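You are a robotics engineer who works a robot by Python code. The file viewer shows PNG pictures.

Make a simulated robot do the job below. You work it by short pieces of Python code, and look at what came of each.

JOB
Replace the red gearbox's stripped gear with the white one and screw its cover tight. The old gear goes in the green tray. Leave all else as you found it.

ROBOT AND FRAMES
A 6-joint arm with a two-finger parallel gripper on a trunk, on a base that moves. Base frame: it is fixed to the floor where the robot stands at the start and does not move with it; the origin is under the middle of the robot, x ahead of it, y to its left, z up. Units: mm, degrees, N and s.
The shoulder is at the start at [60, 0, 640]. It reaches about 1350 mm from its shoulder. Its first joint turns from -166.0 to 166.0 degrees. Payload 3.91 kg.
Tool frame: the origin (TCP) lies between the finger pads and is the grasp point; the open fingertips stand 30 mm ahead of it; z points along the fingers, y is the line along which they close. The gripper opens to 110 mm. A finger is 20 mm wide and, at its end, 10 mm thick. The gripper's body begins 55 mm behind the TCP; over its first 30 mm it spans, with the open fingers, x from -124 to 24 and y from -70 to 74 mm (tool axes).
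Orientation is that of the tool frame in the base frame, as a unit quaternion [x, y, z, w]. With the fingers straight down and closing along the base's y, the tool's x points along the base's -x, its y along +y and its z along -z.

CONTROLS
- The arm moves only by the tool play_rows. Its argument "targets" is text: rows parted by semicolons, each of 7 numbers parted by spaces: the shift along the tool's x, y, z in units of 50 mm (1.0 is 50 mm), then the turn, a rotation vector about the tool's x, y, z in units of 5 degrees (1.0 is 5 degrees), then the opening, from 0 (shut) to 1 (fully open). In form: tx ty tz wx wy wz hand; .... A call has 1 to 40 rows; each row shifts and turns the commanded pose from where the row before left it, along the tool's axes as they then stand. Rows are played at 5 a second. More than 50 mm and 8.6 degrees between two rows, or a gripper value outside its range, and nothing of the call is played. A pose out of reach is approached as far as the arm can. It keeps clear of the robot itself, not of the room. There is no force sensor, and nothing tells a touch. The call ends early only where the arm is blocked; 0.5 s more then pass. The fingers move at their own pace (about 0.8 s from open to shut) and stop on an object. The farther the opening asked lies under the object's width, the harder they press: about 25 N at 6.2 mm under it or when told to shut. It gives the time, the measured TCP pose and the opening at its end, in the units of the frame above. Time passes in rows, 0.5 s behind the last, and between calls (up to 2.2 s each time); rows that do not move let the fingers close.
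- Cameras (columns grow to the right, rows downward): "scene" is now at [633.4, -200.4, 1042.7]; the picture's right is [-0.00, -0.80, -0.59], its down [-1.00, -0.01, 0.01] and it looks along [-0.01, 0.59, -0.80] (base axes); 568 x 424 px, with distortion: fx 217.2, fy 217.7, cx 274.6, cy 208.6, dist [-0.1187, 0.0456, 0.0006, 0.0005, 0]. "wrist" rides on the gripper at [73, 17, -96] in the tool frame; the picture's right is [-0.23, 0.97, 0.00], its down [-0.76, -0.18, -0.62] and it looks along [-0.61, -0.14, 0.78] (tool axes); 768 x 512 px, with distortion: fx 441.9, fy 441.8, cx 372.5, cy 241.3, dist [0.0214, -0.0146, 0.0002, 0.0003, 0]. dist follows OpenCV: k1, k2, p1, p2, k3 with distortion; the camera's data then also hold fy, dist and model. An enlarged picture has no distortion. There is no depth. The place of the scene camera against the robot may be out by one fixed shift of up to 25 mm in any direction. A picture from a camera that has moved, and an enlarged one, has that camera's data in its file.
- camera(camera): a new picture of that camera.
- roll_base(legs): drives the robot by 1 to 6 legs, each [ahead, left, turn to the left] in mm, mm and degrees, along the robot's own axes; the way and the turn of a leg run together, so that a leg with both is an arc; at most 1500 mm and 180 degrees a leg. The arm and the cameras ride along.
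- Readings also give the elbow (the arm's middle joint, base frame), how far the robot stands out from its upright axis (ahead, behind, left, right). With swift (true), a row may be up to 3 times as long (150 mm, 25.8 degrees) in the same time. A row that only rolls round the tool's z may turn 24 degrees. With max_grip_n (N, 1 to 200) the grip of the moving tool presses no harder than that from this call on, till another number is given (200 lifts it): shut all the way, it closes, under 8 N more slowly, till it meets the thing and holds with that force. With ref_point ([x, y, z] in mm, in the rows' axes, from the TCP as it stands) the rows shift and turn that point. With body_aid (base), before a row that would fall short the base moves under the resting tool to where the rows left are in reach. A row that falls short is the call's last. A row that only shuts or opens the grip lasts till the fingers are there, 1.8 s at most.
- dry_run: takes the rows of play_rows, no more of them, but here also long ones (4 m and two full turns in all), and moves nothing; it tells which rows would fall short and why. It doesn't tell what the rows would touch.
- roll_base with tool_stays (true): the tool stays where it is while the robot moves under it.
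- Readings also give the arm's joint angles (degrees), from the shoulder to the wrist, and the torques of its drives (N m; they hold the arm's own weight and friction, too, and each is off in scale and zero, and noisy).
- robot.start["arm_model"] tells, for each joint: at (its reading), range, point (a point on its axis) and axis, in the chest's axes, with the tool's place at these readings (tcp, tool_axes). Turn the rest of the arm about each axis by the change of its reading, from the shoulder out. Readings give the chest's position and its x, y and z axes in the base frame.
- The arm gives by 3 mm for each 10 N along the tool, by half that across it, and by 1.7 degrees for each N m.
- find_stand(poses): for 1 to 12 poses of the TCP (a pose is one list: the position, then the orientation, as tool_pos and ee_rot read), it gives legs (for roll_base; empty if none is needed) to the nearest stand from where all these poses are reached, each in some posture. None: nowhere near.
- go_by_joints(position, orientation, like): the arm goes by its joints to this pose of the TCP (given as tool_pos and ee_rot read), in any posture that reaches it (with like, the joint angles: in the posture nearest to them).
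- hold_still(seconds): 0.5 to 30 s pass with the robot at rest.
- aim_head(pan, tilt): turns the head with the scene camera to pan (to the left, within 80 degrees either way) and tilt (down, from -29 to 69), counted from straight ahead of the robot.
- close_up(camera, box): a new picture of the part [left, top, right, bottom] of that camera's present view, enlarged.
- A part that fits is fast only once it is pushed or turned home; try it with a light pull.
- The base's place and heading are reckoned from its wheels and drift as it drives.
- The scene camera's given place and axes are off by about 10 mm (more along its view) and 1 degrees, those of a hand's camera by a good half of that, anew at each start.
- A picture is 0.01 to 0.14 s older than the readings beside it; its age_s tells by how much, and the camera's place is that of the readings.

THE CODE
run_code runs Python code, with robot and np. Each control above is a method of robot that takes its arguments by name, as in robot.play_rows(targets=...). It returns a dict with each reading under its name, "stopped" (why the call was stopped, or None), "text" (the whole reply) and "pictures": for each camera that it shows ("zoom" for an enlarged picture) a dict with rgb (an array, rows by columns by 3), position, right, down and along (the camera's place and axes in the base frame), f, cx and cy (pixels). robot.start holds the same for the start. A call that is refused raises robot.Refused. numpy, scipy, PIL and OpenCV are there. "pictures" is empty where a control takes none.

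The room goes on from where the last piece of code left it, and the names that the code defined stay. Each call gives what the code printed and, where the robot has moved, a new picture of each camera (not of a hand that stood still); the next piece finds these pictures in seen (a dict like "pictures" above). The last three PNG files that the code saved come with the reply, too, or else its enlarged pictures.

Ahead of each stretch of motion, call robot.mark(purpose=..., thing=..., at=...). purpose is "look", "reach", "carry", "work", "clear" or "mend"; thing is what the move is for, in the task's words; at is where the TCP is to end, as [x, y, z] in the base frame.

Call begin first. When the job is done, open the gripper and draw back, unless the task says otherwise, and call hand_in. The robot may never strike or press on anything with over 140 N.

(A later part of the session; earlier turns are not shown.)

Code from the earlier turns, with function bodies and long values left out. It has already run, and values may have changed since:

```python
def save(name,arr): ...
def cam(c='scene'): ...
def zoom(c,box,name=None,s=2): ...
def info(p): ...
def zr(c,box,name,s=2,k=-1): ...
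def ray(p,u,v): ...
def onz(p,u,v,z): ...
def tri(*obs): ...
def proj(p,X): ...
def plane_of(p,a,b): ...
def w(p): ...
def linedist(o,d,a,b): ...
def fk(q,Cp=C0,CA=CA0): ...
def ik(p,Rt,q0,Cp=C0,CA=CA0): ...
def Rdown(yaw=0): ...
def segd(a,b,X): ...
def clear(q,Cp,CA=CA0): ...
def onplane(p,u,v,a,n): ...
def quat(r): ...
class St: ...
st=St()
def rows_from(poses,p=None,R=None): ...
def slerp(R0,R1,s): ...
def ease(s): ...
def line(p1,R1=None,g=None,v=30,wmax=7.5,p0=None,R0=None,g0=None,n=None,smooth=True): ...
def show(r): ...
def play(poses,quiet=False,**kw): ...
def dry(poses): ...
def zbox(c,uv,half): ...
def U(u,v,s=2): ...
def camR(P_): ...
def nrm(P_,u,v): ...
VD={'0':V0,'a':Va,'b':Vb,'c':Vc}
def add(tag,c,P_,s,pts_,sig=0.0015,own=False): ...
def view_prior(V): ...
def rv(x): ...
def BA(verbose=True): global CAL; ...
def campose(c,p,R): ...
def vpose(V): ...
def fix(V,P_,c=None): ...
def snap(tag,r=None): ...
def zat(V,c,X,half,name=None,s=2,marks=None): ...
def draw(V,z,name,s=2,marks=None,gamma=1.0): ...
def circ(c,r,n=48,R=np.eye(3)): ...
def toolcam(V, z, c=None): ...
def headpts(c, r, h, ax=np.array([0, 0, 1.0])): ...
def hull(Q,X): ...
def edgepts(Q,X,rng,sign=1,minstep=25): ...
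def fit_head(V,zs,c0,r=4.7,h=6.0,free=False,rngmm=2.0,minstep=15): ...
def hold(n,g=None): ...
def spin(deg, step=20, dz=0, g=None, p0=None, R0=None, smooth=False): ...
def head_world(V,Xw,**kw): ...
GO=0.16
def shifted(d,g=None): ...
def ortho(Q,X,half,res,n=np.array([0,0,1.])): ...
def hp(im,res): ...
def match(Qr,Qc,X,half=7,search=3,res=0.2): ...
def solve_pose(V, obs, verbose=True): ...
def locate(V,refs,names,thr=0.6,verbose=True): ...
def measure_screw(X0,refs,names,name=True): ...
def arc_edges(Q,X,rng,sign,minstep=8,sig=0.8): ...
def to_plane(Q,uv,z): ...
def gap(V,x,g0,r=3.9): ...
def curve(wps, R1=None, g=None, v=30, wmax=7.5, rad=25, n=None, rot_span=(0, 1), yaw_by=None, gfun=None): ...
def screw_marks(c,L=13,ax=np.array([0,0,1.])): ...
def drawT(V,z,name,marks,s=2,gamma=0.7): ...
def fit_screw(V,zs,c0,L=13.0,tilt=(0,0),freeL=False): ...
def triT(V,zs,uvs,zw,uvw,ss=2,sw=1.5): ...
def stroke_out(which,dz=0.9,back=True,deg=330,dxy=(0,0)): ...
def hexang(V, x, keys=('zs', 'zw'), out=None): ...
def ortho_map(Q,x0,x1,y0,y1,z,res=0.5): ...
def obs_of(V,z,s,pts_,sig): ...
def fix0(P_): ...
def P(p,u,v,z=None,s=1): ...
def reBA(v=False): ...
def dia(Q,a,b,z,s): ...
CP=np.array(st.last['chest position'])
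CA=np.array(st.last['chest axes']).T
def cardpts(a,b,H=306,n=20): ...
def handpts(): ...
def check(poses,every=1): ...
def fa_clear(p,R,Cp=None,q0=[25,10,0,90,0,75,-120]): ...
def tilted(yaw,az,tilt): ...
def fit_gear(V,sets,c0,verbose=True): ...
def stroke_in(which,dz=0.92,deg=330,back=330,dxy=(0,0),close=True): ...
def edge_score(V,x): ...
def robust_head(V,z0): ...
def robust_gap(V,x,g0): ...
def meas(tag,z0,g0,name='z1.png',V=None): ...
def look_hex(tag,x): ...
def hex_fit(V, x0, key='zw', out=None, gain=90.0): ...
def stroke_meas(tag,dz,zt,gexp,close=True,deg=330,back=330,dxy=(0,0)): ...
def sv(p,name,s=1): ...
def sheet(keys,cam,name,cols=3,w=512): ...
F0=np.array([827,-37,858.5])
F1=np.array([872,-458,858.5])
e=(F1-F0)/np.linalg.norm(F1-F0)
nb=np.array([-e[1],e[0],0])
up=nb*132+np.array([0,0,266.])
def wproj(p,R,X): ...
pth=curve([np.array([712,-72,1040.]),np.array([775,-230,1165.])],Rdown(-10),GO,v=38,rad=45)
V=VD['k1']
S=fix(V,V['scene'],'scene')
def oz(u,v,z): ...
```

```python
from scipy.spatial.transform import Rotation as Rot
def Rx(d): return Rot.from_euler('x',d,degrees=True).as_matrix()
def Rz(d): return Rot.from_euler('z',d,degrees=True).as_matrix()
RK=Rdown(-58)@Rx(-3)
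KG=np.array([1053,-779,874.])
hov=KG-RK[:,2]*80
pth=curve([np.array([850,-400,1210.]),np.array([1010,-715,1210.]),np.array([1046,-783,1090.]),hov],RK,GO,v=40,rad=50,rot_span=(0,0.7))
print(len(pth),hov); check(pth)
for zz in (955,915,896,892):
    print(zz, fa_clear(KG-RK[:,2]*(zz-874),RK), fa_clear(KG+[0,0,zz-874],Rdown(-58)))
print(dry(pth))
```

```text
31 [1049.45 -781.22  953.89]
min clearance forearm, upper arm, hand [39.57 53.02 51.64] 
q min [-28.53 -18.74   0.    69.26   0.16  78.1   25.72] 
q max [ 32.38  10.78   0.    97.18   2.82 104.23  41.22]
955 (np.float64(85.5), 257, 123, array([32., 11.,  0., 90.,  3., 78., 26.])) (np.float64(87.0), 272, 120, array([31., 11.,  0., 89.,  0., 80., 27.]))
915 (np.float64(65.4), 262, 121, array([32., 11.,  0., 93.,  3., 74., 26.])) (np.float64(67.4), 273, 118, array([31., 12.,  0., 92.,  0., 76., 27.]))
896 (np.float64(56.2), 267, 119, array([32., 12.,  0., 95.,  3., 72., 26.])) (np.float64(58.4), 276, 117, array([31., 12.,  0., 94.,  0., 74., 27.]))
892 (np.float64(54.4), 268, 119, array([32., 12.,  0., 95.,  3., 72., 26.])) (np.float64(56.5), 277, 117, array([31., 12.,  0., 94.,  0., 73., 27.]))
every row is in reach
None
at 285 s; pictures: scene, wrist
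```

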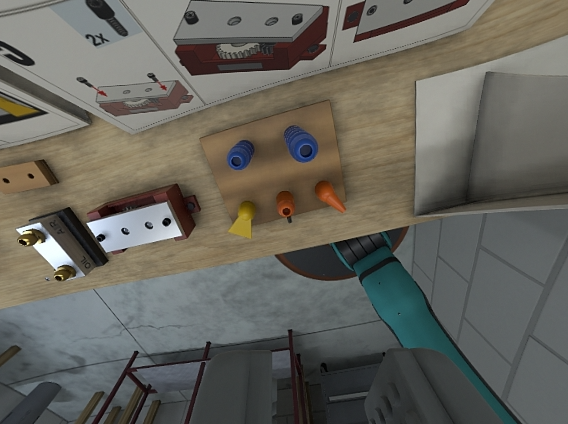

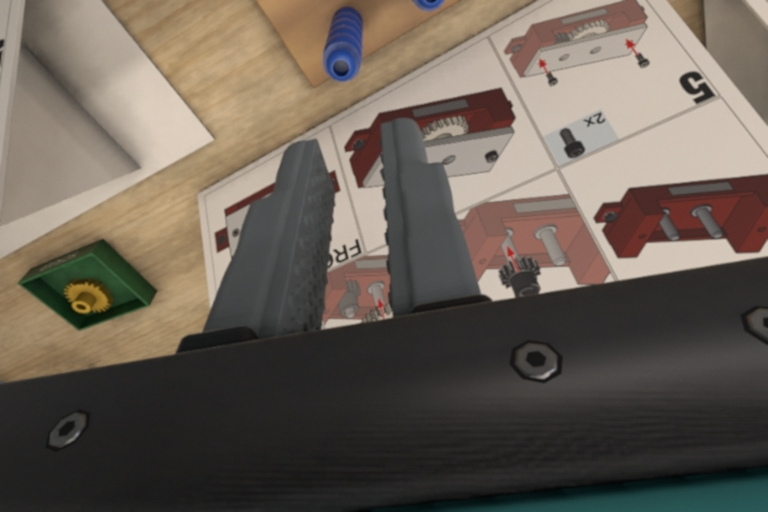

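```python
robot.mark(purpose='reach',thing='hex key',at=[1052,-780,896])
r=play(pth)
V=snap('k2')
print(st.last['stands out'])
V['zs']=zat(V,'scene',np.array([1080,-810,872.]),110,'a1.png',2)
V['zw']=zat(V,'wrist',np.array([1070,-805,872.]),170,'a2.png',1.5)
```

```text
t 292.5 pos [1048.5, -783.4, 952.5] err [-0.95 -2.18 -1.39] rot err [0.25, -0.05, -0.05] w 17.2 q [32.4, 10.1, 0.0, 90.4, 3.1, 78.0, 25.4] tq [1.18, -53.87, 0.19, -30.49, 0.07, -0.25, 0.22] stopped None
view k2 cam-based tool [1049.46 -783.48  951.94] minus cmd [ 0.01 -2.26 -1.95] rot [ 0.12 -0.01  0.05]
[745.0, 305.0, 305.0, 485.0]
at 292 s; pictures: scene, wrist, a1.png, a2.png
```

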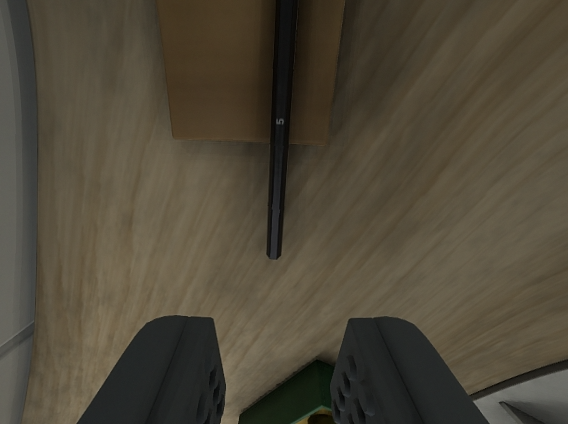

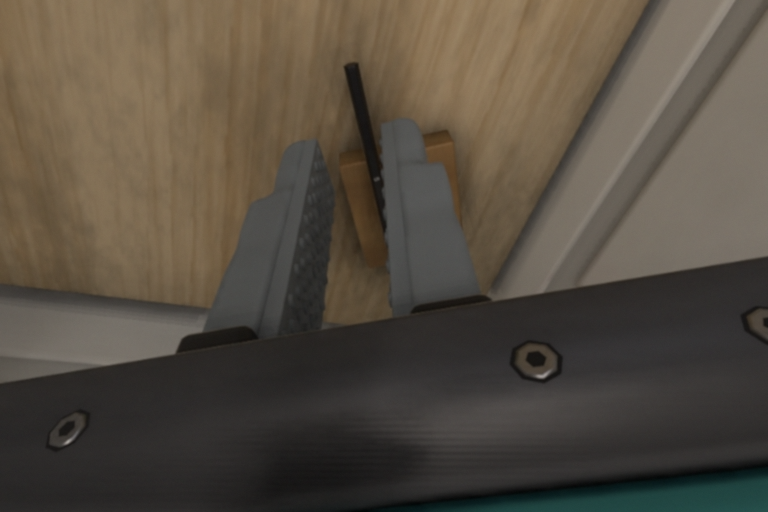

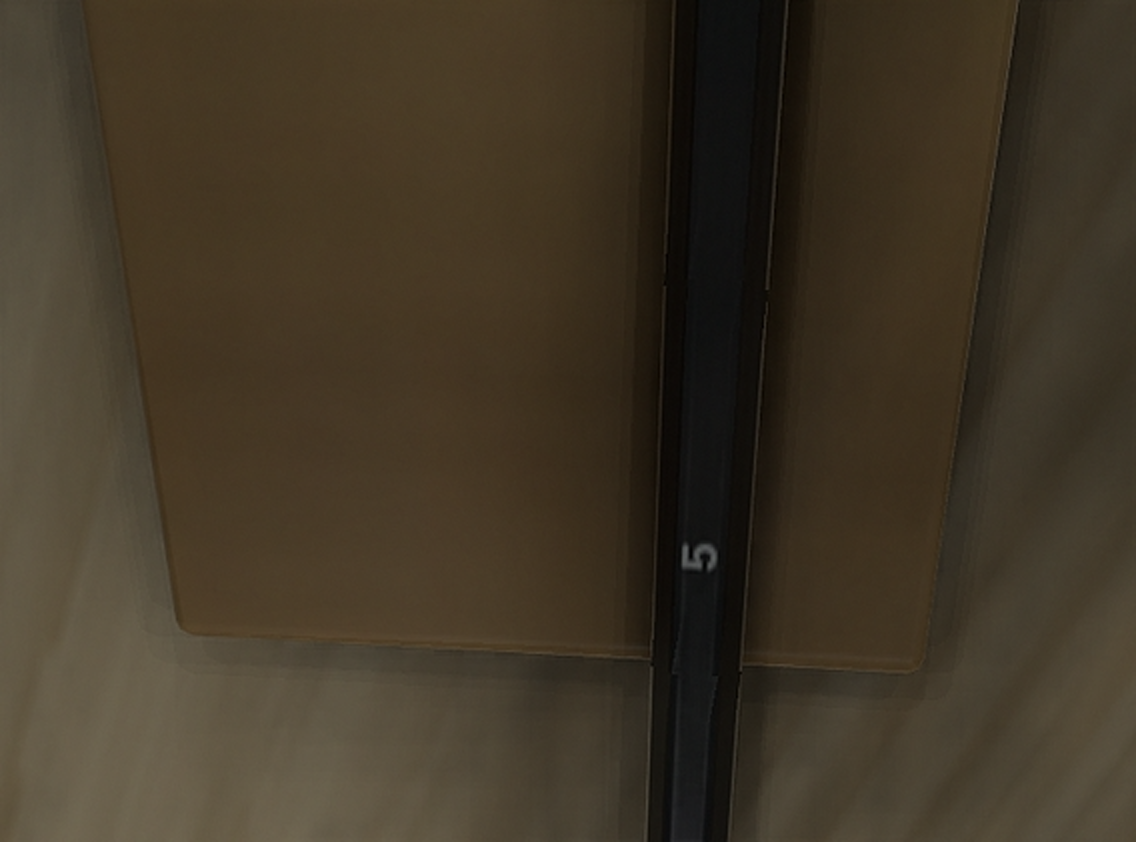

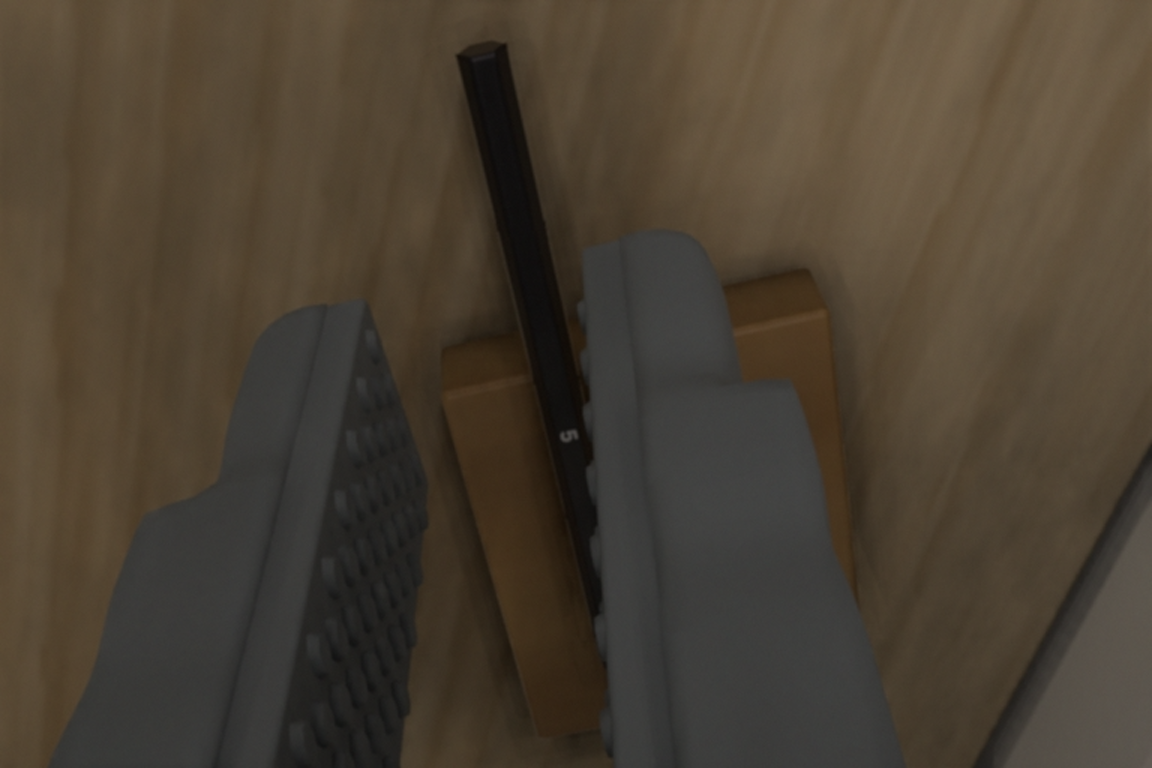

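```python
p,R=vpose(V)
def W(x): return np.round(p+R@np.asarray(x)[:3],1)
for nm,a,b in [('5',(700,557),(569,436)),('cR',(922,670),(446,398)),('cL',(183,629),(827,313))]:
    o=triT(V,V['zs'],a,V['zw'],b); print(nm,o)
V['zs2']=zoom('scene',[184,150,364,284],'a1.png',2)
V['zs3']=zoom('scene',[184,0,364,134],'a2.png',2)
```

```text
in tool [-32.81  -0.28  73.29] [0.07, 0.07]
5 [-32.81  -0.28  73.29]
in tool [-26.13 -14.71  77.21] [0.23, 0.23]
cR [-26.13 -14.71  77.21]
in tool [-27.49  33.89  80.8 ] [0.12, 0.12]
cL [-27.49  33.89  80.8 ]
at 292 s; pictures: a1.png, a2.png
```

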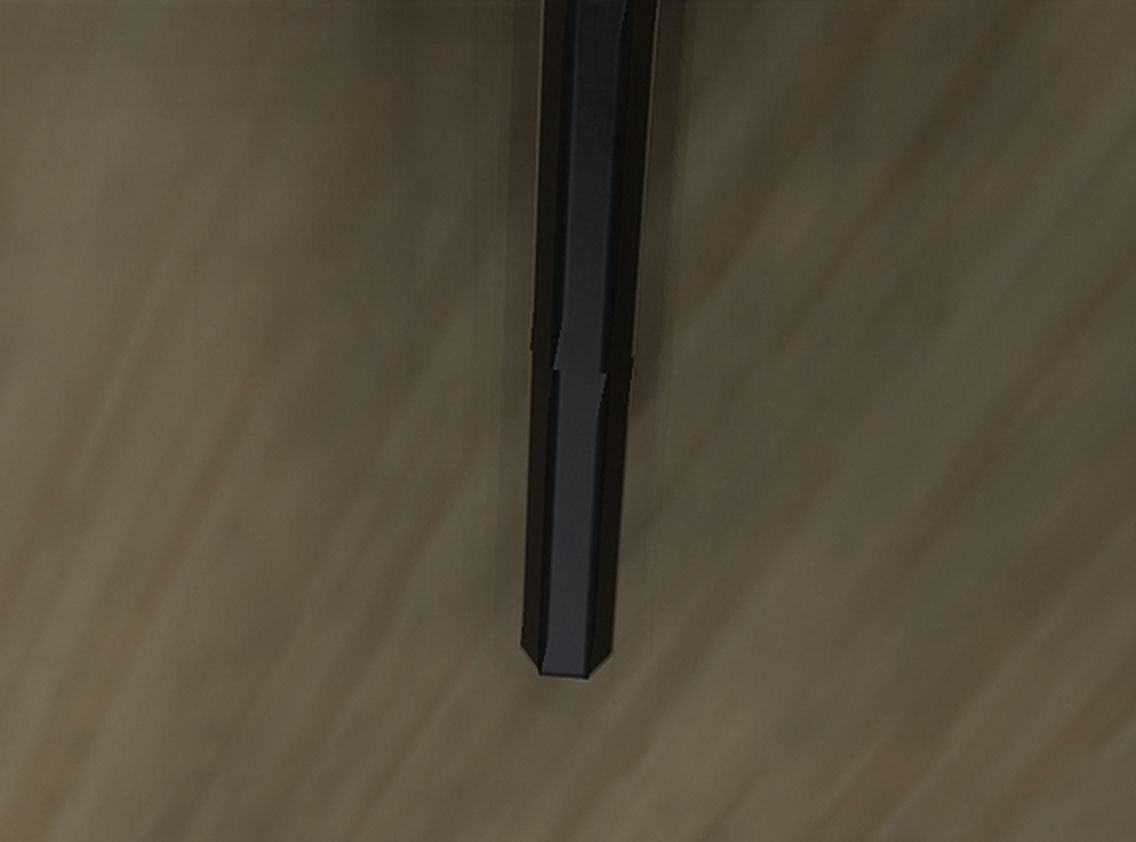

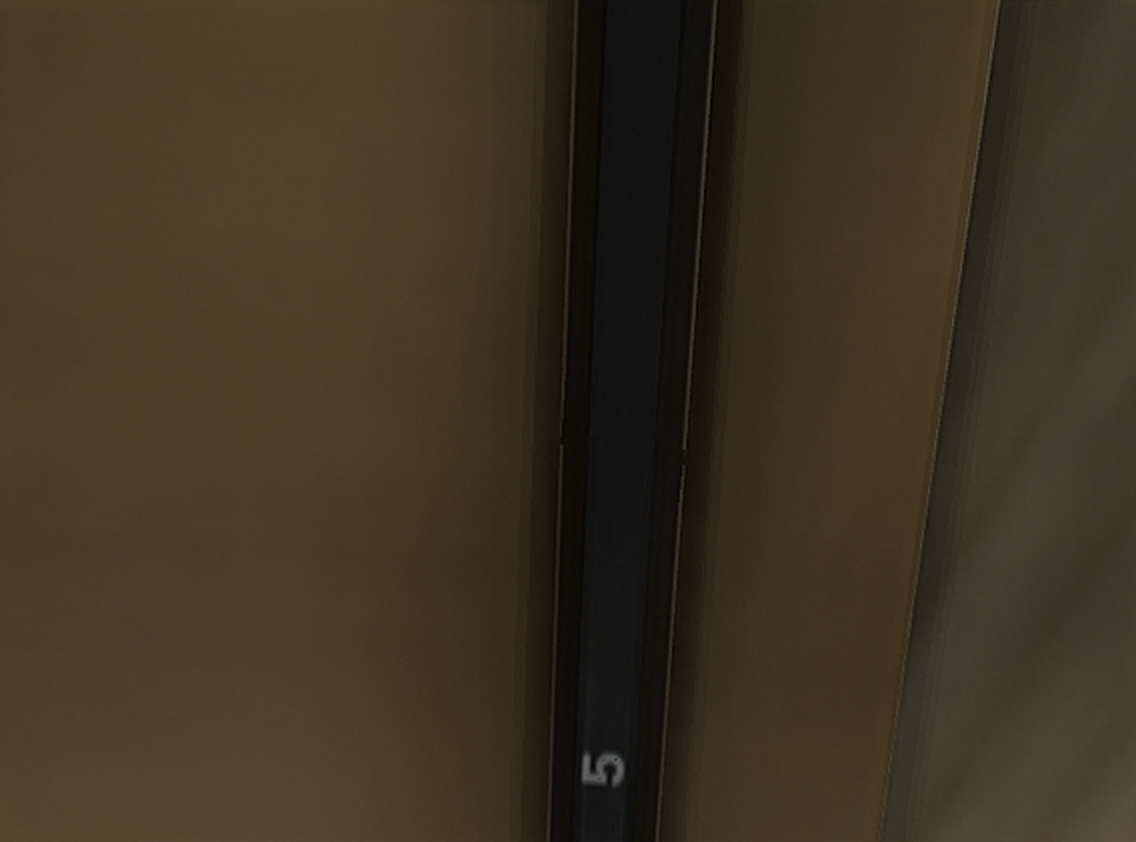

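```python
x5=triT(V,V['zs'],(700,557),V['zw'],(569,436))
xe=triT(V,V['zs2'],(564,678),V['zw'],(484,57))
print(W(x5),W(xe), W([-26.13,-14.71,77.21]),W([-27.49,33.89,80.8]))
S3=fix(V,V['zs3'],'scene'); S2=fix(V,V['zs2'],'scene')
zt=W(x5)[2]
pts=[onz(S3,*U(u,v,2),zt-2.5) for u,v in [(645,10),(623,450),(604,835)]]+[onz(S2,*U(u,v,2),zt-2.5) for u,v in [(601,5),(582,350),(566,650)]]
pts=np.array(pts);print(np.round(pts,2))
d=pts[-1]-pts[0]; print(np.degrees(np.arctan2(d[1],d[0])))
print('width',np.linalg.norm(onz(S3,*U(561,450,2),zt-2.5)-onz(S3,*U(685,450,2),zt-2.5)))
```

```text
in tool [-32.81  -0.28  73.29] [0.07, 0.07]
in tool [14.19  1.02 73.64] [0.17, 0.17]
[1069.9 -809.2  878.7] [1046.1 -768.7  878.5] [1054.3 -811.1  874. ] [1096.3 -786.4  873. ]
[[1084.23 -833.79  876.2 ]
 [1076.58 -820.88  876.2 ]
 [1068.07 -806.53  876.2 ]
 [1065.57 -802.27  876.2 ]
 [1056.26 -786.35  876.2 ]
 [1046.1  -769.06  876.2 ]]
120.49447016011857
width 5.668547298624617
at 292 s; pictures: none, as the robot has not moved
```

```python
uK=np.array([np.cos(np.radians(120.5)),np.sin(np.radians(120.5)),0])
KE=np.array([1046.1,-769.0,876.1])
KG=KE-25.5*uK
RK=Rdown(-59.5)@Rx(-3)
off=np.array([0.3,2.0,2.0])
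tgt=KG-RK[:,2]*23.5+off
print(KG,tgt)
robot.mark(purpose='reach',thing='hex key',at=list(np.round(tgt,0)))
mid=KG-RK[:,2]*50+off
pth=curve([mid,tgt],RK,GO,v=10,rad=10,rot_span=(0,0.6)); print(len(pth))
r=play(pth)
V=snap('k3')
V['zs']=zoom('scene',[134,212,434,424],'a1.png',2)
V['zw']=zoom('wrist',[260,90,500,250],'a2.png',1.5)
```

```text
[1059.04 -790.97  876.1 ] [1058.28 -789.6   901.57]
9
t 294.5 pos [1057.4, -790.4, 899.6] err [-0.88 -0.8  -1.97] rot err [0.07, -0.18, 0.11] w 17.2 q [32.5, 11.9, 0.0, 93.6, 3.0, 72.9, 26.5] tq [1.16, -54.97, 0.58, -31.19, 0.08, -0.34, 0.18] stopped None
view k3 cam-based tool [1055.3  -790.77  899.87] minus cmd [-2.98 -1.18 -1.7 ] rot [0.04 0.13 0.19]
at 295 s; pictures: scene, wrist, a1.png, a2.png
```

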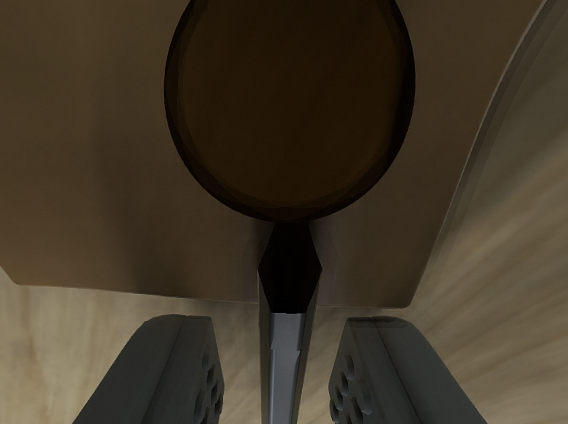

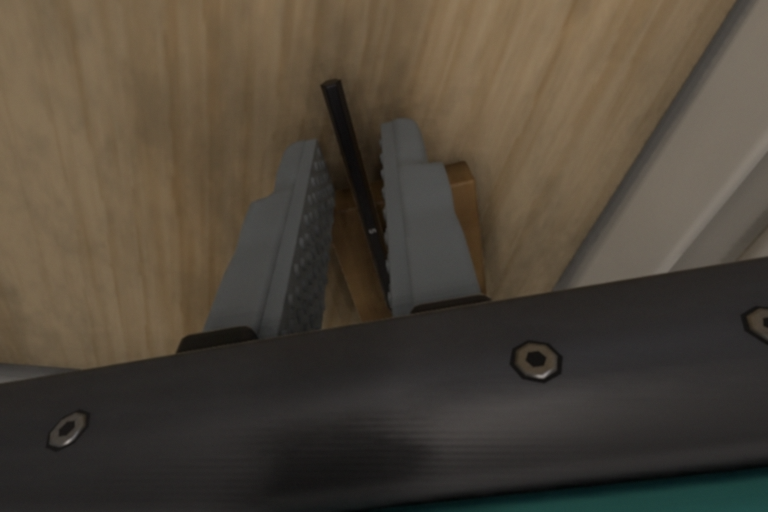

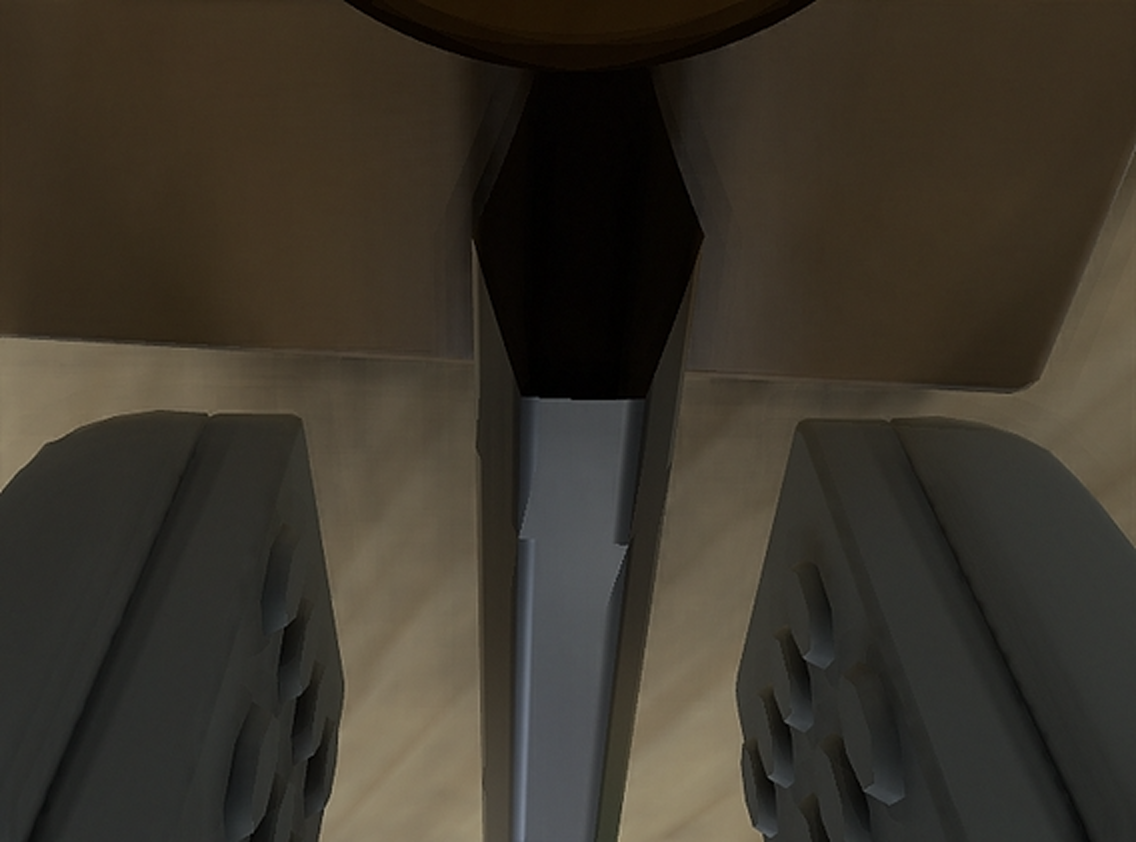

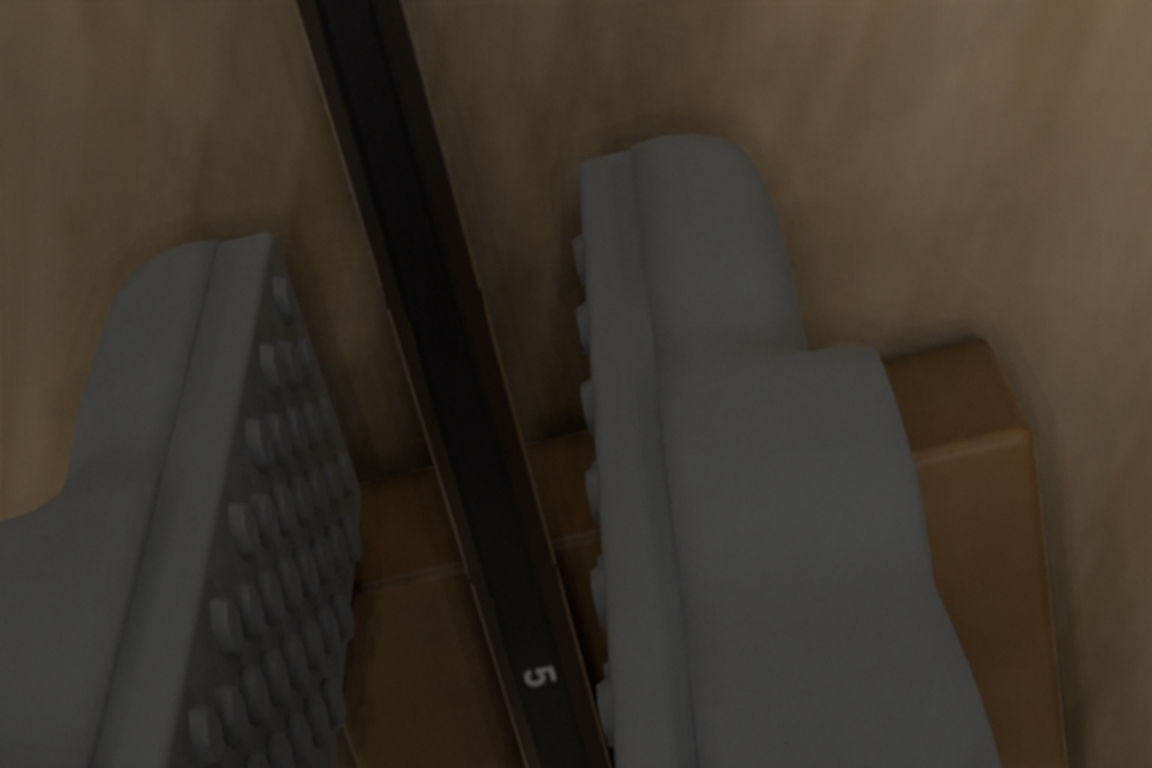

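```python
KPICK=(st.p.copy(),st.R.copy())
robot.mark(purpose='carry',thing='hex key',at=[1055,-792,960])
r=play([(st.p,st.R,0.0)]+[(st.p,st.R,0.0)])
V=snap('k4')
V['zs']=zoom('scene',[134,212,434,424],'a1.png',2)
r=play(line(st.p+np.array([-2,0,55.]),st.R,0.0,v=12))
V=snap('k5')
V['zs']=zoom('scene',[134,212,434,424],'a2.png',2)
V['zw']=zoom('wrist',[260,60,680,340],'a3.png',1.5)
```

```text
t 295.3 pos [1058.8, -788.8, 900.7] err [ 0.52  0.8  -0.87] rot err [0.18, 0.02, 0.27] w 4.5 q [32.5, 11.9, 0.0, 93.6, 3.0, 72.9, 26.5] tq [1.24, -55.73, 0.19, -29.94, 0.21, -0.22, 0.15] stopped None
view k4 cam-based tool [1057.19 -789.6   898.41] minus cmd [-1.09 -0.   -3.15] rot [0.12 0.05 0.07]
t 297.1 pos [1055.9, -790.7, 954.1] err [-0.38 -1.1  -2.47] rot err [0.18, 0.02, 0.27] w 4.5 q [32.6, 11.1, 0.0, 88.9, 2.9, 78.4, 26.7] tq [1.57, -55.66, 0.43, -31.93, 0.18, -0.22, 0.21] stopped None
view k5 cam-based tool [1056.8  -791.24  953.12] minus cmd [ 0.52 -1.65 -3.45] rot [0.16 0.16 0.06]
at 297 s; pictures: scene, wrist, a1.png, a2.png, a3.png
```

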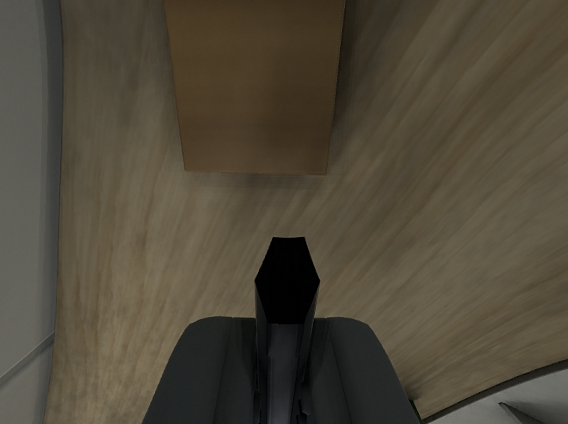

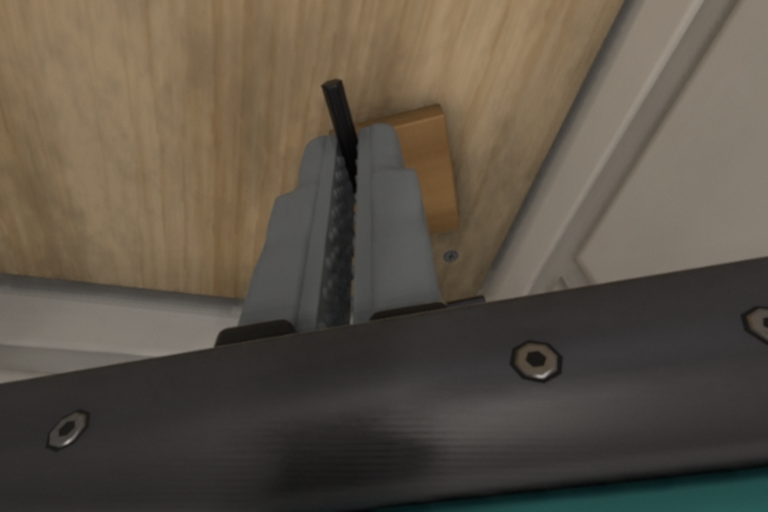

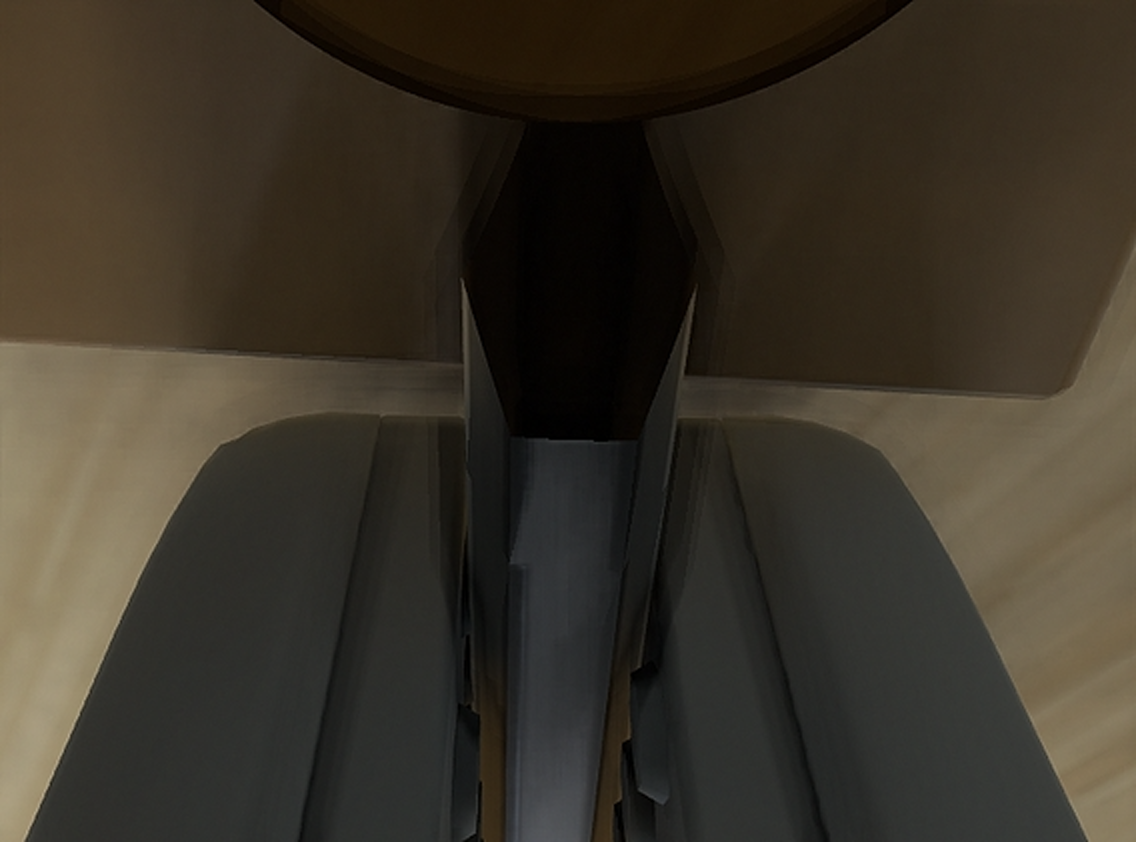

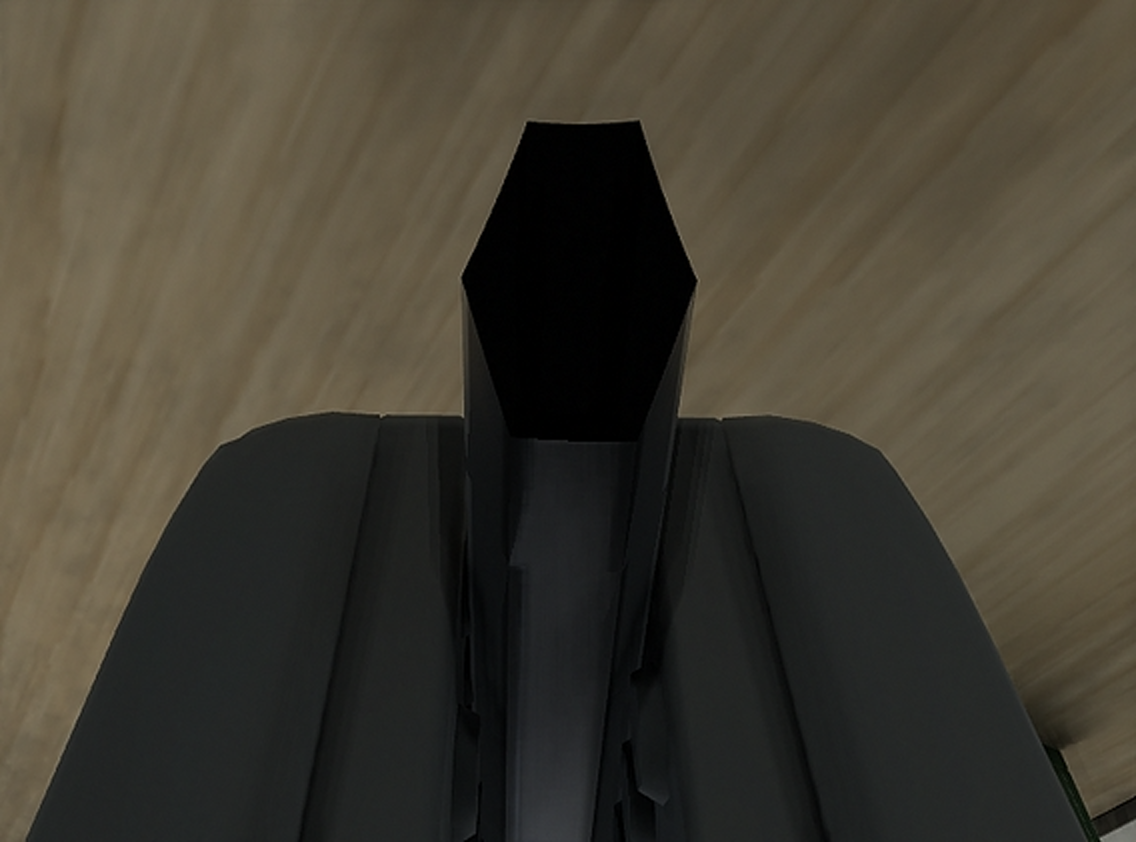

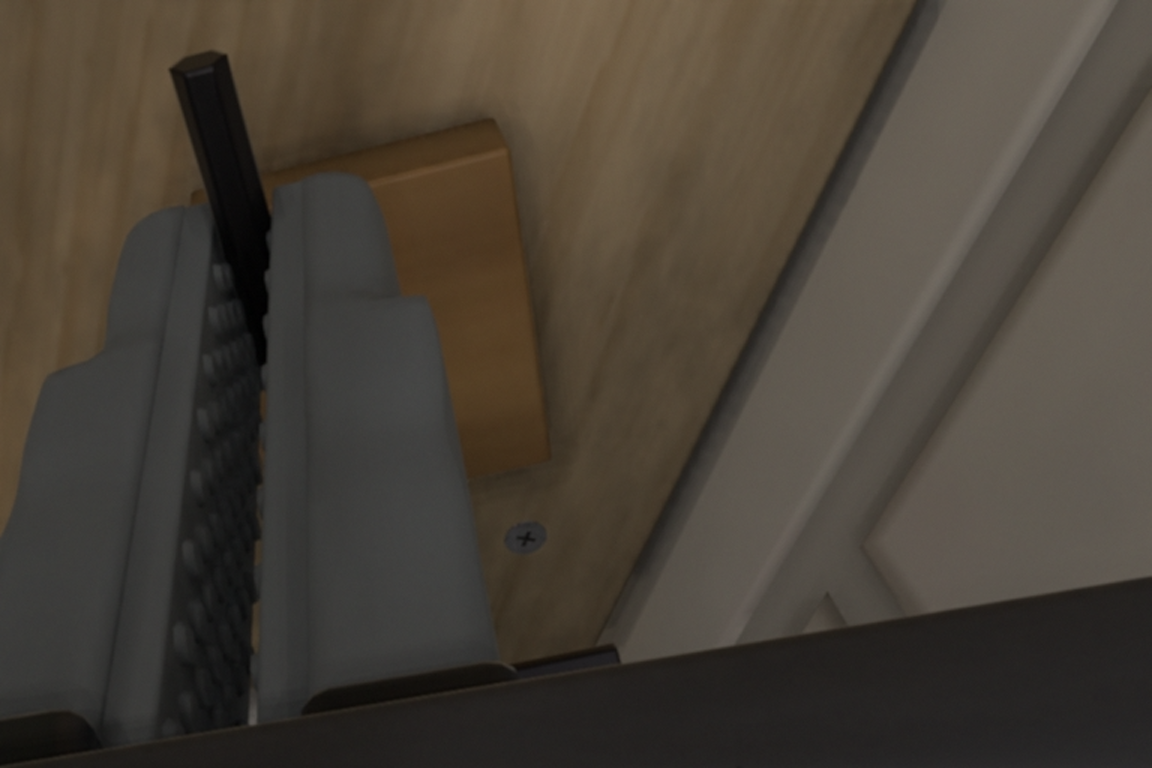

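```python
Tw=toolcam(V,V['zw'],'wrist'); Ts=toolcam(V,V['zs'],'scene')
print(Tw['position'],Ts['position'])
for zk in (22,22.5,23):
    print(zk,'free end top',np.round(onz(Tw,*U(200,70,1.5),zk-2.5),2),'end corners',np.round(onz(Tw,*U(171,70,1.5),zk),2),np.round(onz(Tw,*U(227,55,1.5),zk),2),'tip corner',np.round(onz(Tw,*U(614,646,1.5),zk+1.5),2), 'arm',np.round(onz(Tw,*U(515,663,1.5),zk+.8),2))
# width from the scene camera -> depth
for zk in (22,22.5,23):
    print(zk,np.round(onz(Ts,*U(462,279,2),zk),2),np.round(onz(Ts,*U(697,281,2),zk),2), np.round(onz(Ts,*U(509,437,2),zk-2.5),2),np.round(onz(Ts,*U(637,441,2),zk-2.5),2))
print(CAL['X'] if isinstance(CAL['X'],dict) else np.round(CAL['X'],2))
print({k:(v if np.size(v)<13 else '...') for k,v in CAL.items() if k!='X'})
```

```text
[ 61.01  17.69 -90.6 ] [-35.41   1.09   9.66]
22 free end top [26.36  0.78 19.5 ] end corners [26.19 -2.21 22.  ] [26.32  3.18 22.  ] tip corner [-60.93  32.09  23.5 ] arm [-60.23  18.86  22.8 ]
22.5 free end top [26.2  0.7 20. ] end corners [26.04 -2.29 22.5 ] [26.16  3.12 22.5 ] tip corner [-61.47  32.15  24.  ] arm [-60.77  18.87  23.3 ]
23 free end top [26.05  0.62 20.5 ] end corners [25.88 -2.38 23.  ] [26.01  3.05 23.  ] tip corner [-62.    32.21  24.5 ] arm [-61.3   18.87  23.8 ]
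22 [-23.78   2.37  22.  ] [-23.8   -2.58  22.  ] [-22.27   1.31  19.5 ] [-22.19  -1.12  19.5 ]
22.5 [-23.31   2.42  22.5 ] [-23.33  -2.73  22.5 ] [-21.6    1.32  20.  ] [-21.51  -1.23  20.  ]
23 [-22.84   2.47  23.  ] [-22.86  -2.88  23.  ] [-20.93   1.33  20.5 ] [-20.84  -1.35  20.5 ]
{'b1': array([796.13, 121.75, 872.83]), 'b2': array([794.77, 157.99, 872.93]), 'blue': array([ 777.73, -185.68,  940.9 ]), 'bolt': array([712.31, -90.93, 870.6 ]), 'cBL': array([726.13,  47.2 , 905.49]), 'cBR': array([736.58, -79.04, 905.52]), 'cFL': array([675.92,  43.13, 905.57]), 'cFR': array([686.17, -83.23, 905.55]), 'h1': array([708.23, -42.26, 905.6 ]), 'h2': array([705.08,  -4.07, 905.73]), 'hBR': array([746.7 , -78.12, 897.14]), 'hFL': array([665.88,  42.38, 896.8 ]), 'hFR': array([676.26, -84.07, 897.41]), 'hub': array([705.1 ,  -4.37, 895.91]), 'oL': array([702.04,  34.82, 905.94]), 'oR': array([710.49, -71.08, 905.99]), 'sL': array([701.88,  34.94, 911.53]), 'sR': array([710.57, -71.01, 911.95]), 'sRh': array([710.62, -70.92, 912.43]), 'sh1': array([708.48, -41.93, 902.75]), 'sh2': array([705.06,  -4.02, 903.34]), 'tL': array([701.97,  34.66, 898.15]), 'tip': array([679.44,  -6.29, 881.24]), 'pk2': array([789.51,  43.78, 866.19]), 'pk1': array([792.36,   5.51, 866.69]), 'pkR': array([794.67, -23.29, 867.36]), 'boltL': array([700.38,  54.36, 870.6 ]), 'pkL': array([786.43,  82.84, 866.6 ]), 'hBL': array([736.54,  47.83, 897.2 ]), 'cardH': array([850.46,  21.5 , 868.5 ])}
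{'mw': array([-11.88,   0.59,   5.06,   0.38,   0.46,   0.4 ]), 'ms': array([ 3.89,  3.16,  4.75,  0.23,  0.76, -0.76]), 'd': array([-2.35, 13.76, -7.58]), 'drift': array([ 6.18, -3.35,  0.37]), 'fx': np.float64(9.30105793770261), 'fy': np.float64(0.7899594739796576), 'v': {'0': array([ 0.09, -0.37, -0.02, -0.02, -0.01, -0.05]), 'a': array([-0.07,  0.36,  0.52,  0.  , -0.02, -0.  ]), 'b': array([ 0.21,  0.38, -0.36,  0.01, -0.02,  0.02]), 'c': array([ 1.07, -0.31, -0.08,  0.06, -0.02,  0.04]), 'd': array([ 0.8 ,  0.83,  0.72, -0.02,  0.01, -0.04]), 'f': array([ 0.63, -0.14,  0.65, -0.01,  0.05, -0.08]), 'g': array([-0.75,  0.19, -0.32,  0.07,  0.01, -0.02]), 'h': array([-0.64,  0.62, -0.14,  0.03, -0.03, -0.02]), 'j': array([ 0.42, -1.33,  0.08, -0.05, -0.03, -0.02]), 'k': array([ 0.07,  0.13,  0.12,  0.  , -0.01, -0.  ]), 'n': array([ 0.67, -0.22,  0.02, -0.02, -0.03,  0.03]), 'q': array([-0.46, -0.16, -0.7 , -0.04, -0.02,  0.05]), 'r': array([ 0.08, -0.02, -0.17,  0.  , -0.  , -0.  ]), 't': array([-1.32,  0.08,  0.12,  0.03,  0.03,  0.04]), 'w': array([-1.29, -0.26, -0.35,  0.02,  0.03, -0.06])}, 'T': {'0': (array([ 532.23, -282.56, 1017.78]), array([[-1.  , -0.01, -0.  ],
       [-0.01,  1.  , -0.  ],
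       [ 0.  , -0.  , -1.  ]])), 'a': (array([ 704.57,  -89.02, 1050.59]), array([[-0.71,  0.7 , -0.01],
       [ 0.7 ,  0.71, -0.  ],
       [ 0.  , -0.  , -1.  ]])), 'b': (array([ 703.23,  -84.4 , 1051.46]), array([[-0.72,  0.7 , -0.01],
       [ 0.7 ,  0.72, -0.  ],
       [ 0.  , -0.01, -1.  ]])), 'c': (array([707.7 , -73.5 , 998.24]), array([[ 0.31,  0.95,  0.  ],
       [ 0.95, -0.31,  0.  ],
       [ 0.  ,  0.  , -1.  ]])), 'd': (array([708.81, -72.  , 949.97]), array([[ 0.31,  0.95,  0.  ],
       [ 0.95, -0.31, -0.  ],
       [-0.  ,  0.  , -1.  ]])), 'f': (array([710.79, -71.41, 937.54]), array([[-0.21,  0.98, -0.  ],
       [ 0.98,  0.21,  0.  ],
       [ 0.  , -0.  , -1.  ]])), 'g': (array([710.33, -71.15, 937.92]), array([[ 0.8,  0.6,  0. ],
       [ 0.6, -0.8,  0. ],
       [ 0. ,  0. , -1. ]])), 'h': (array([711.02, -70.55, 936.6 ]), array([[ 0.39,  0.92,  0.01],
       [ 0.92, -0.39,  0.  ],
       [ 0.  ,  0.  , -1.  ]])), 'j': (array([710.75, -71.81, 955.33]), array([[ 0.39,  0.92,  0.  ],
       [ 0.92, -0.39,  0.  ],
       [ 0.  ,  0.  , -1.  ]])), 'k': (array([795.35, 121.6 , 928.7 ]), array([[ 0.18,  0.98,  0.  ],
       [ 0.98, -0.18,  0.  ],
       [ 0.  ,  0.  , -1.  ]])), 'n': (array([701.34,  35.4 , 949.08]), array([[ 0.26,  0.97,  0.  ],
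       [ 0.97, -0.26,  0.  ],
       [ 0.  ,  0.  , -1.  ]])), 'q': (array([701.32,  34.54, 954.99]), array([[ 0.97,  0.25,  0.  ],
       [ 0.25, -0.97,  0.  ],
       [ 0.  , -0.  , -1.  ]])), 'r': (array([795.09, 158.73, 928.88]), array([[ 0.09, -1.  ,  0.01],
       [-1.  , -0.09,  0.  ],
       [-0.  , -0.01, -1.  ]])), 't': (array([706.33, -18.06, 928.24]), array([[ 0.09, -1.  ,  0.  ],
       [-1.  , -0.09,  0.  ],
       [-0.  , -0.  , -1.  ]])), 'w': (array([705.54,  -4.26, 965.56]), array([[ 0.09, -1.  ,  0.  ],
       [-1.  , -0.09, -0.  ],
       [ 0.  , -0.  , -1.  ]])), 'i': (array([709.56, -71.72, 938.67]), array([[ 0.39,  0.92,  0.  ],
       [ 0.92, -0.39,  0.  ],
       [ 0.  ,  0.  , -1.  ]])), 'm1': (array([710.46, -71.5 , 938.71]), array([[ 0.39,  0.92,  0.01],
       [ 0.92, -0.39,  0.  ],
       [ 0.01,  0.  , -1.  ]])), 'm2': (array([709.81, -70.85, 939.41]), array([[ 0.39,  0.92,  0.  ],
       [ 0.92, -0.39,  0.  ],
       [ 0.  ,  0.  , -1.  ]])), 'E': (array([705.3 ,  -2.34, 961.69]), array([[ 0.07, -1.  ,  0.  ],
       [-1.  , -0.07, -0.  ],
       [ 0.  , -0.  , -1.  ]])), 'F': (array([704.99,  -5.36, 933.55]), array([[ 0.06, -1.  ,  0.01],
       [-1.  , -0.06,  0.  ],
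       [ 0.  , -0.01, -1.  ]])), 'G': (array([705.  ,  -4.92, 931.76]), array([[ 0.06, -1.  ,  0.01],
       [-1.  , -0.06, -0.01],
       [ 0.01, -0.01, -1.  ]])), 'H': (array([705.06,  -4.61, 926.98]), array([[ 0.06, -1.  ,  0.01],
       [-1.  , -0.06,  0.  ],
       [ 0.  , -0.01, -1.  ]])), 'I': (array([705.13,  -4.1 , 916.13]), array([[ 0.06, -1.  ,  0.01],
       [-1.  , -0.06,  0.  ],
       [-0.  , -0.01, -1.  ]])), 'J': (array([715.44,  -0.65, 965.14]), array([[ 0.08, -1.  ,  0.  ],
       [-1.  , -0.08, -0.  ],
       [ 0.  , -0.  , -1.  ]])), 'L': (array([705.81, -18.14, 937.19]), array([[ 0.08, -1.  ,  0.  ],
       [-1.  , -0.08, -0.01],
       [ 0.01, -0.  , -1.  ]])), 'N': (array([706.28, -18.45, 928.4 ]), array([[ 0.08, -1.  ,  0.  ],
       [-1.  , -0.08, -0.  ],
       [ 0.  , -0.  , -1.  ]]))}}
at 297 s; pictures: none, as the robot has not moved
```

```python
eC=np.array([-0.0824,0.9966,0]); nC=np.array([0.9966,0.0824,0]); EZ=np.array([0,0,1.])
GS=np.array([711.4,-81.1,908.1])+14*nC-15.5*eC
RS1=Rdown(94.7)@Rx(-3); RS2=Rdown(94.7)@Rx(-30)
OFF=np.array([1,1.2,2.2])
P1=GS-RS1[:,2]*22.3
hov=P1+OFF+[0,0,14]
pth=curve([np.array([1046,-783,1090.]),np.array([1010,-715,1212.]),np.array([850,-400,1212.]),np.array([735,-115,1090.]),hov+[0,0,70],hov],RS1,0.0,v=40,rad=50,rot_span=(0.15,0.85),yaw_by=154.2)
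print(GS,hov,len(pth)); check(pth); print(np.round(pth[-1][1]-RS1,3))
dry(pth)
def Ruse(al): return Rdown(al+180)@Rx(60)
def Puse(S,al,r=65,L=32.3,zk=22,ins=3):
    R=Ruse(al); tip=np.array([-r,L*.866,zk+L*.5]); return S-[0,0,ins]-R@tip,R
SR=np.array([710.5,-71.05,911.8]); SL=np.array([701.9,34.85,911.8])
for nm,(p_,R_) in [('regrip',(GS-RS2[:,2]*22,RS2)),('R',Puse(SR,-71.5)),('R2',Puse(SR,-105)),('L',Puse(SL,-58)),('L2',Puse(SL,-95))]:
    print(nm,np.round(p_,1)); check([(p_,R_,0)])
```

```text
[726.63 -95.39 908.1 ] [728.79 -94.1  946.57] 41
Traceback (most recent call last):
  File "code60", line 16, in check
    q,e=ik(p,R,q,CP,CA); qs.append(q); c=clear(q,CP,CA); hp_=(R@handpts().T).T+p
        ~~^^^^^^^^^^^^^
  File "code15", line 18, in ik
    s=least_squares(f,np.array(q0,float)[JI],xtol=1e-6)
  File "code15", line 16, in f
    pp,RR,_=fk(q,Cp,CA)
            ~~^^^^^^^^^
  File "code15", line 8, in fk
    P_.append(R@pts[j]+t)
                ~~~^^^
IndexError: index 6 is out of bounds for axis 0 with size 6
at 297 s; pictures: none, as the robot has not moved
```

```python
import dis,types
pts=np.array(robot.start['arm_model']['point'],float)
def gl(code):
    s=set(i.argval for i in dis.get_instructions(code) if i.opname=='LOAD_GLOBAL')
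    for c in code.co_consts:
        if isinstance(c,types.CodeType): s|=gl(c)
    return s
G=globals()
allg={}
for n,f in list(G.items()):
    if isinstance(f,types.FunctionType) and f.__globals__ is G:
        for g_ in gl(f.__code__):
            if g_ in G and not callable(G[g_]) and not isinstance(G[g_],types.ModuleType): allg.setdefault(g_,[]).append(n)
for k,v in allg.items(): print(k,type(G[k]).__name__,np.shape(G[k]) if isinstance(G[k],np.ndarray) else '',v)
q=st.last['joint angles']; print(fk(np.array(q),CP,CA)[0],st.last['tool_pos'])
```

```text
robot Robot  ['cam', 'zoom', 'play', 'dry', 'snap', 'f']
ZB float  ['P']
C0 ndarray (3,) ['w']
CA0 ndarray (3, 3) ['w']
axs ndarray (7, 3) ['fk']
TCP0 ndarray (3,) ['fk']
Q0 ndarray (7,) ['fk']
pts ndarray (7, 3) ['fk']
TA0 ndarray (3, 3) ['fk']
JI list  ['ik']
edge ndarray (128, 3) ['clear', 'fa_clear']
OBS ndarray (3600, 3) ['clear', 'check']
st St  ['rows_from', 'line', 'show', 'play', 'snap', 'hold', 'spin', 'shifted', 'stroke_out', 'curve', 'check', 'stroke_in', 'look_hex', 'stroke_meas']
VD dict  ['snap', 'BA', 'locate', 'stroke_meas', 'sheet']
VIEWS list  ['snap']
OB list  ['add', 'BA']
T0p ndarray (3,) ['add', 'fix0']
T0R ndarray (3, 3) ['add', 'fix0']
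MWp ndarray (3,) ['view_prior', 'BA', 'campose']
MWR ndarray (3, 3) ['view_prior', 'BA', 'campose']
MSp ndarray (3,) ['BA', 'campose']
CAL dict  ['BA', 'campose', 'vpose', 'solve_pose', 'locate', 'obs_of', 'fix0', 'reBA']
MSR ndarray (3, 3) ['BA', 'campose']
INIT dict  ['BA']
GO float  ['stroke_out', 'stroke_in', 'stroke_meas']
TURN dict  ['stroke_out', 'stroke_in']
LOC dict  ['solve_pose', 'reBA']
cnt list  ['measure_screw']
CP ndarray (3,) ['check', 'fa_clear']
CA ndarray (3, 3) ['check', 'fa_clear']
top ndarray (142, 3) ['fa_clear']
tiles list  ['look_hex']
S dict  ['oz']
R ndarray (3, 3) ['W']
p ndarray (3,) ['W']
[1051.5  -787.86  959.65] [1055.9, -790.7, 954.1]
at 297 s; pictures: none, as the robot has not moved
```

```python
pth=curve([np.array([1046,-783,1090.]),np.array([1010,-715,1212.]),np.array([850,-400,1212.]),np.array([735,-115,1090.]),hov+[0,0,70],hov],RS1,0.0,v=42,rad=50,rot_span=(0.15,0.85),yaw_by=154.2)
print(GS,hov,len(pth)); check(pth); print(np.round(pth[-1][1]-RS1,3))
for i in range(0,len(pth),3): print(np.round(pth[i][0]), np.round(np.degrees(np.arctan2(-pth[i][1][1,0],-pth[i][1][0,0]))),np.round(pth[i][1][:,2],2))
def Ruse(al): return Rdown(al+180)@Rx(60)
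def Puse(S_,al,r=65,L=32.3,zk=22,ins=3):
    R_=Ruse(al); tip=np.array([-r,L*.866,zk+L*.5]); return S_-[0,0,ins]-R_@tip,R_
SR=np.array([710.5,-71.05,911.8]); SL=np.array([701.9,34.85,911.8])
for nm,(p_,R_) in [('regrip',(GS-RS2[:,2]*22,RS2)),('R',Puse(SR,-71.5)),('R2',Puse(SR,-105)),('L',Puse(SL,-58)),('L2',Puse(SL,-95))]:
    print(nm,np.round(p_,1)); check([(p_,R_,0)])
```

```text
[726.63 -95.39 908.1 ] [728.79 -94.1  946.57] 39
min clearance forearm, upper arm, hand [42.24 50.03 47.8 ] 
q min [-47.08 -18.25   0.    68.64   2.15  78.81 -47.58] 
q max [ 32.5   11.69   0.   117.13   3.18 106.58  27.21]
[[ 0. -0. -0.]
 [-0. -0. -0.]
 [-0.  0. -0.]]
[1056. -789.  959.] -60.0 [ 0.05  0.03 -1.  ]
[1054. -788.  989.] -60.0 [ 0.05  0.03 -1.  ]
[1049. -785. 1049.] -55.0 [ 0.04  0.03 -1.  ]
[1034. -761. 1129.] -42.0 [ 0.03  0.04 -1.  ]
[1003. -701. 1206.] -25.0 [ 0.02  0.05 -1.  ]
[ 950. -597. 1212.] -6.0 [ 0.01  0.05 -1.  ]
[ 894. -486. 1212.] 14.0 [-0.01  0.05 -1.  ]
[ 840. -375. 1200.] 34.0 [-0.03  0.04 -1.  ]
[ 798. -271. 1157.] 54.0 [-0.04  0.03 -1.  ]
[ 760. -176. 1116.] 71.0 [-0.05  0.02 -1.  ]
[ 733. -108. 1064.] 86.0 [-0.05  0.   -1.  ]
[729. -95. 996.] 95.0 [-0.05 -0.   -1.  ]
[729. -94. 955.] 95.0 [-0.05 -0.   -1.  ]
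regrip [737.6 -94.5 927.2]
min clearance forearm, upper arm, hand [ 71.23 106.71  45.99] 
q min [-39.4   -6.07   0.   114.51  16.95  96.52 -56.67] 
q max [-39.4   -6.07   0.   114.51  16.95  96.52 -56.67]
R [ 713.1 -138.7  952.1]
min clearance forearm, upper arm, hand [218.96 132.12  99.12] 
q min [-64.99 -34.21   0.   139.66 -62.83  45.29  -7.86] 
q max [-64.99 -34.21   0.   139.66 -62.83  45.29  -7.86]
R2 [ 675.3 -128.9  952.1]
min clearance forearm, upper arm, hand [265.15 123.67 129.52] 
q min [-259.26 -101.58    0.    133.49 -110.62  247.18   55.26] 
q max [-259.26 -101.58    0.    133.49 -110.62  247.18   55.26]
L [720.2 -30.4 952.1]
min clearance forearm, upper arm, hand [236.3  123.79  83.24] 
q min [-66.15 -25.31   0.   134.97 115.16 -32.88 169.92] 
q max [-66.15 -25.31   0.   134.97 115.16 -32.88 169.92]
L2 [677.3 -28.2 952.1]
min clearance forearm, upper arm, hand [284.78 140.96 126.63] 
q min [-261.49 -104.59    0.    128.18 -100.31  241.47   63.08] 
q max [-261.49 -104.59    0.    128.18 -100.31  241.47   63.08]
at 297 s; pictures: none, as the robot has not moved
```

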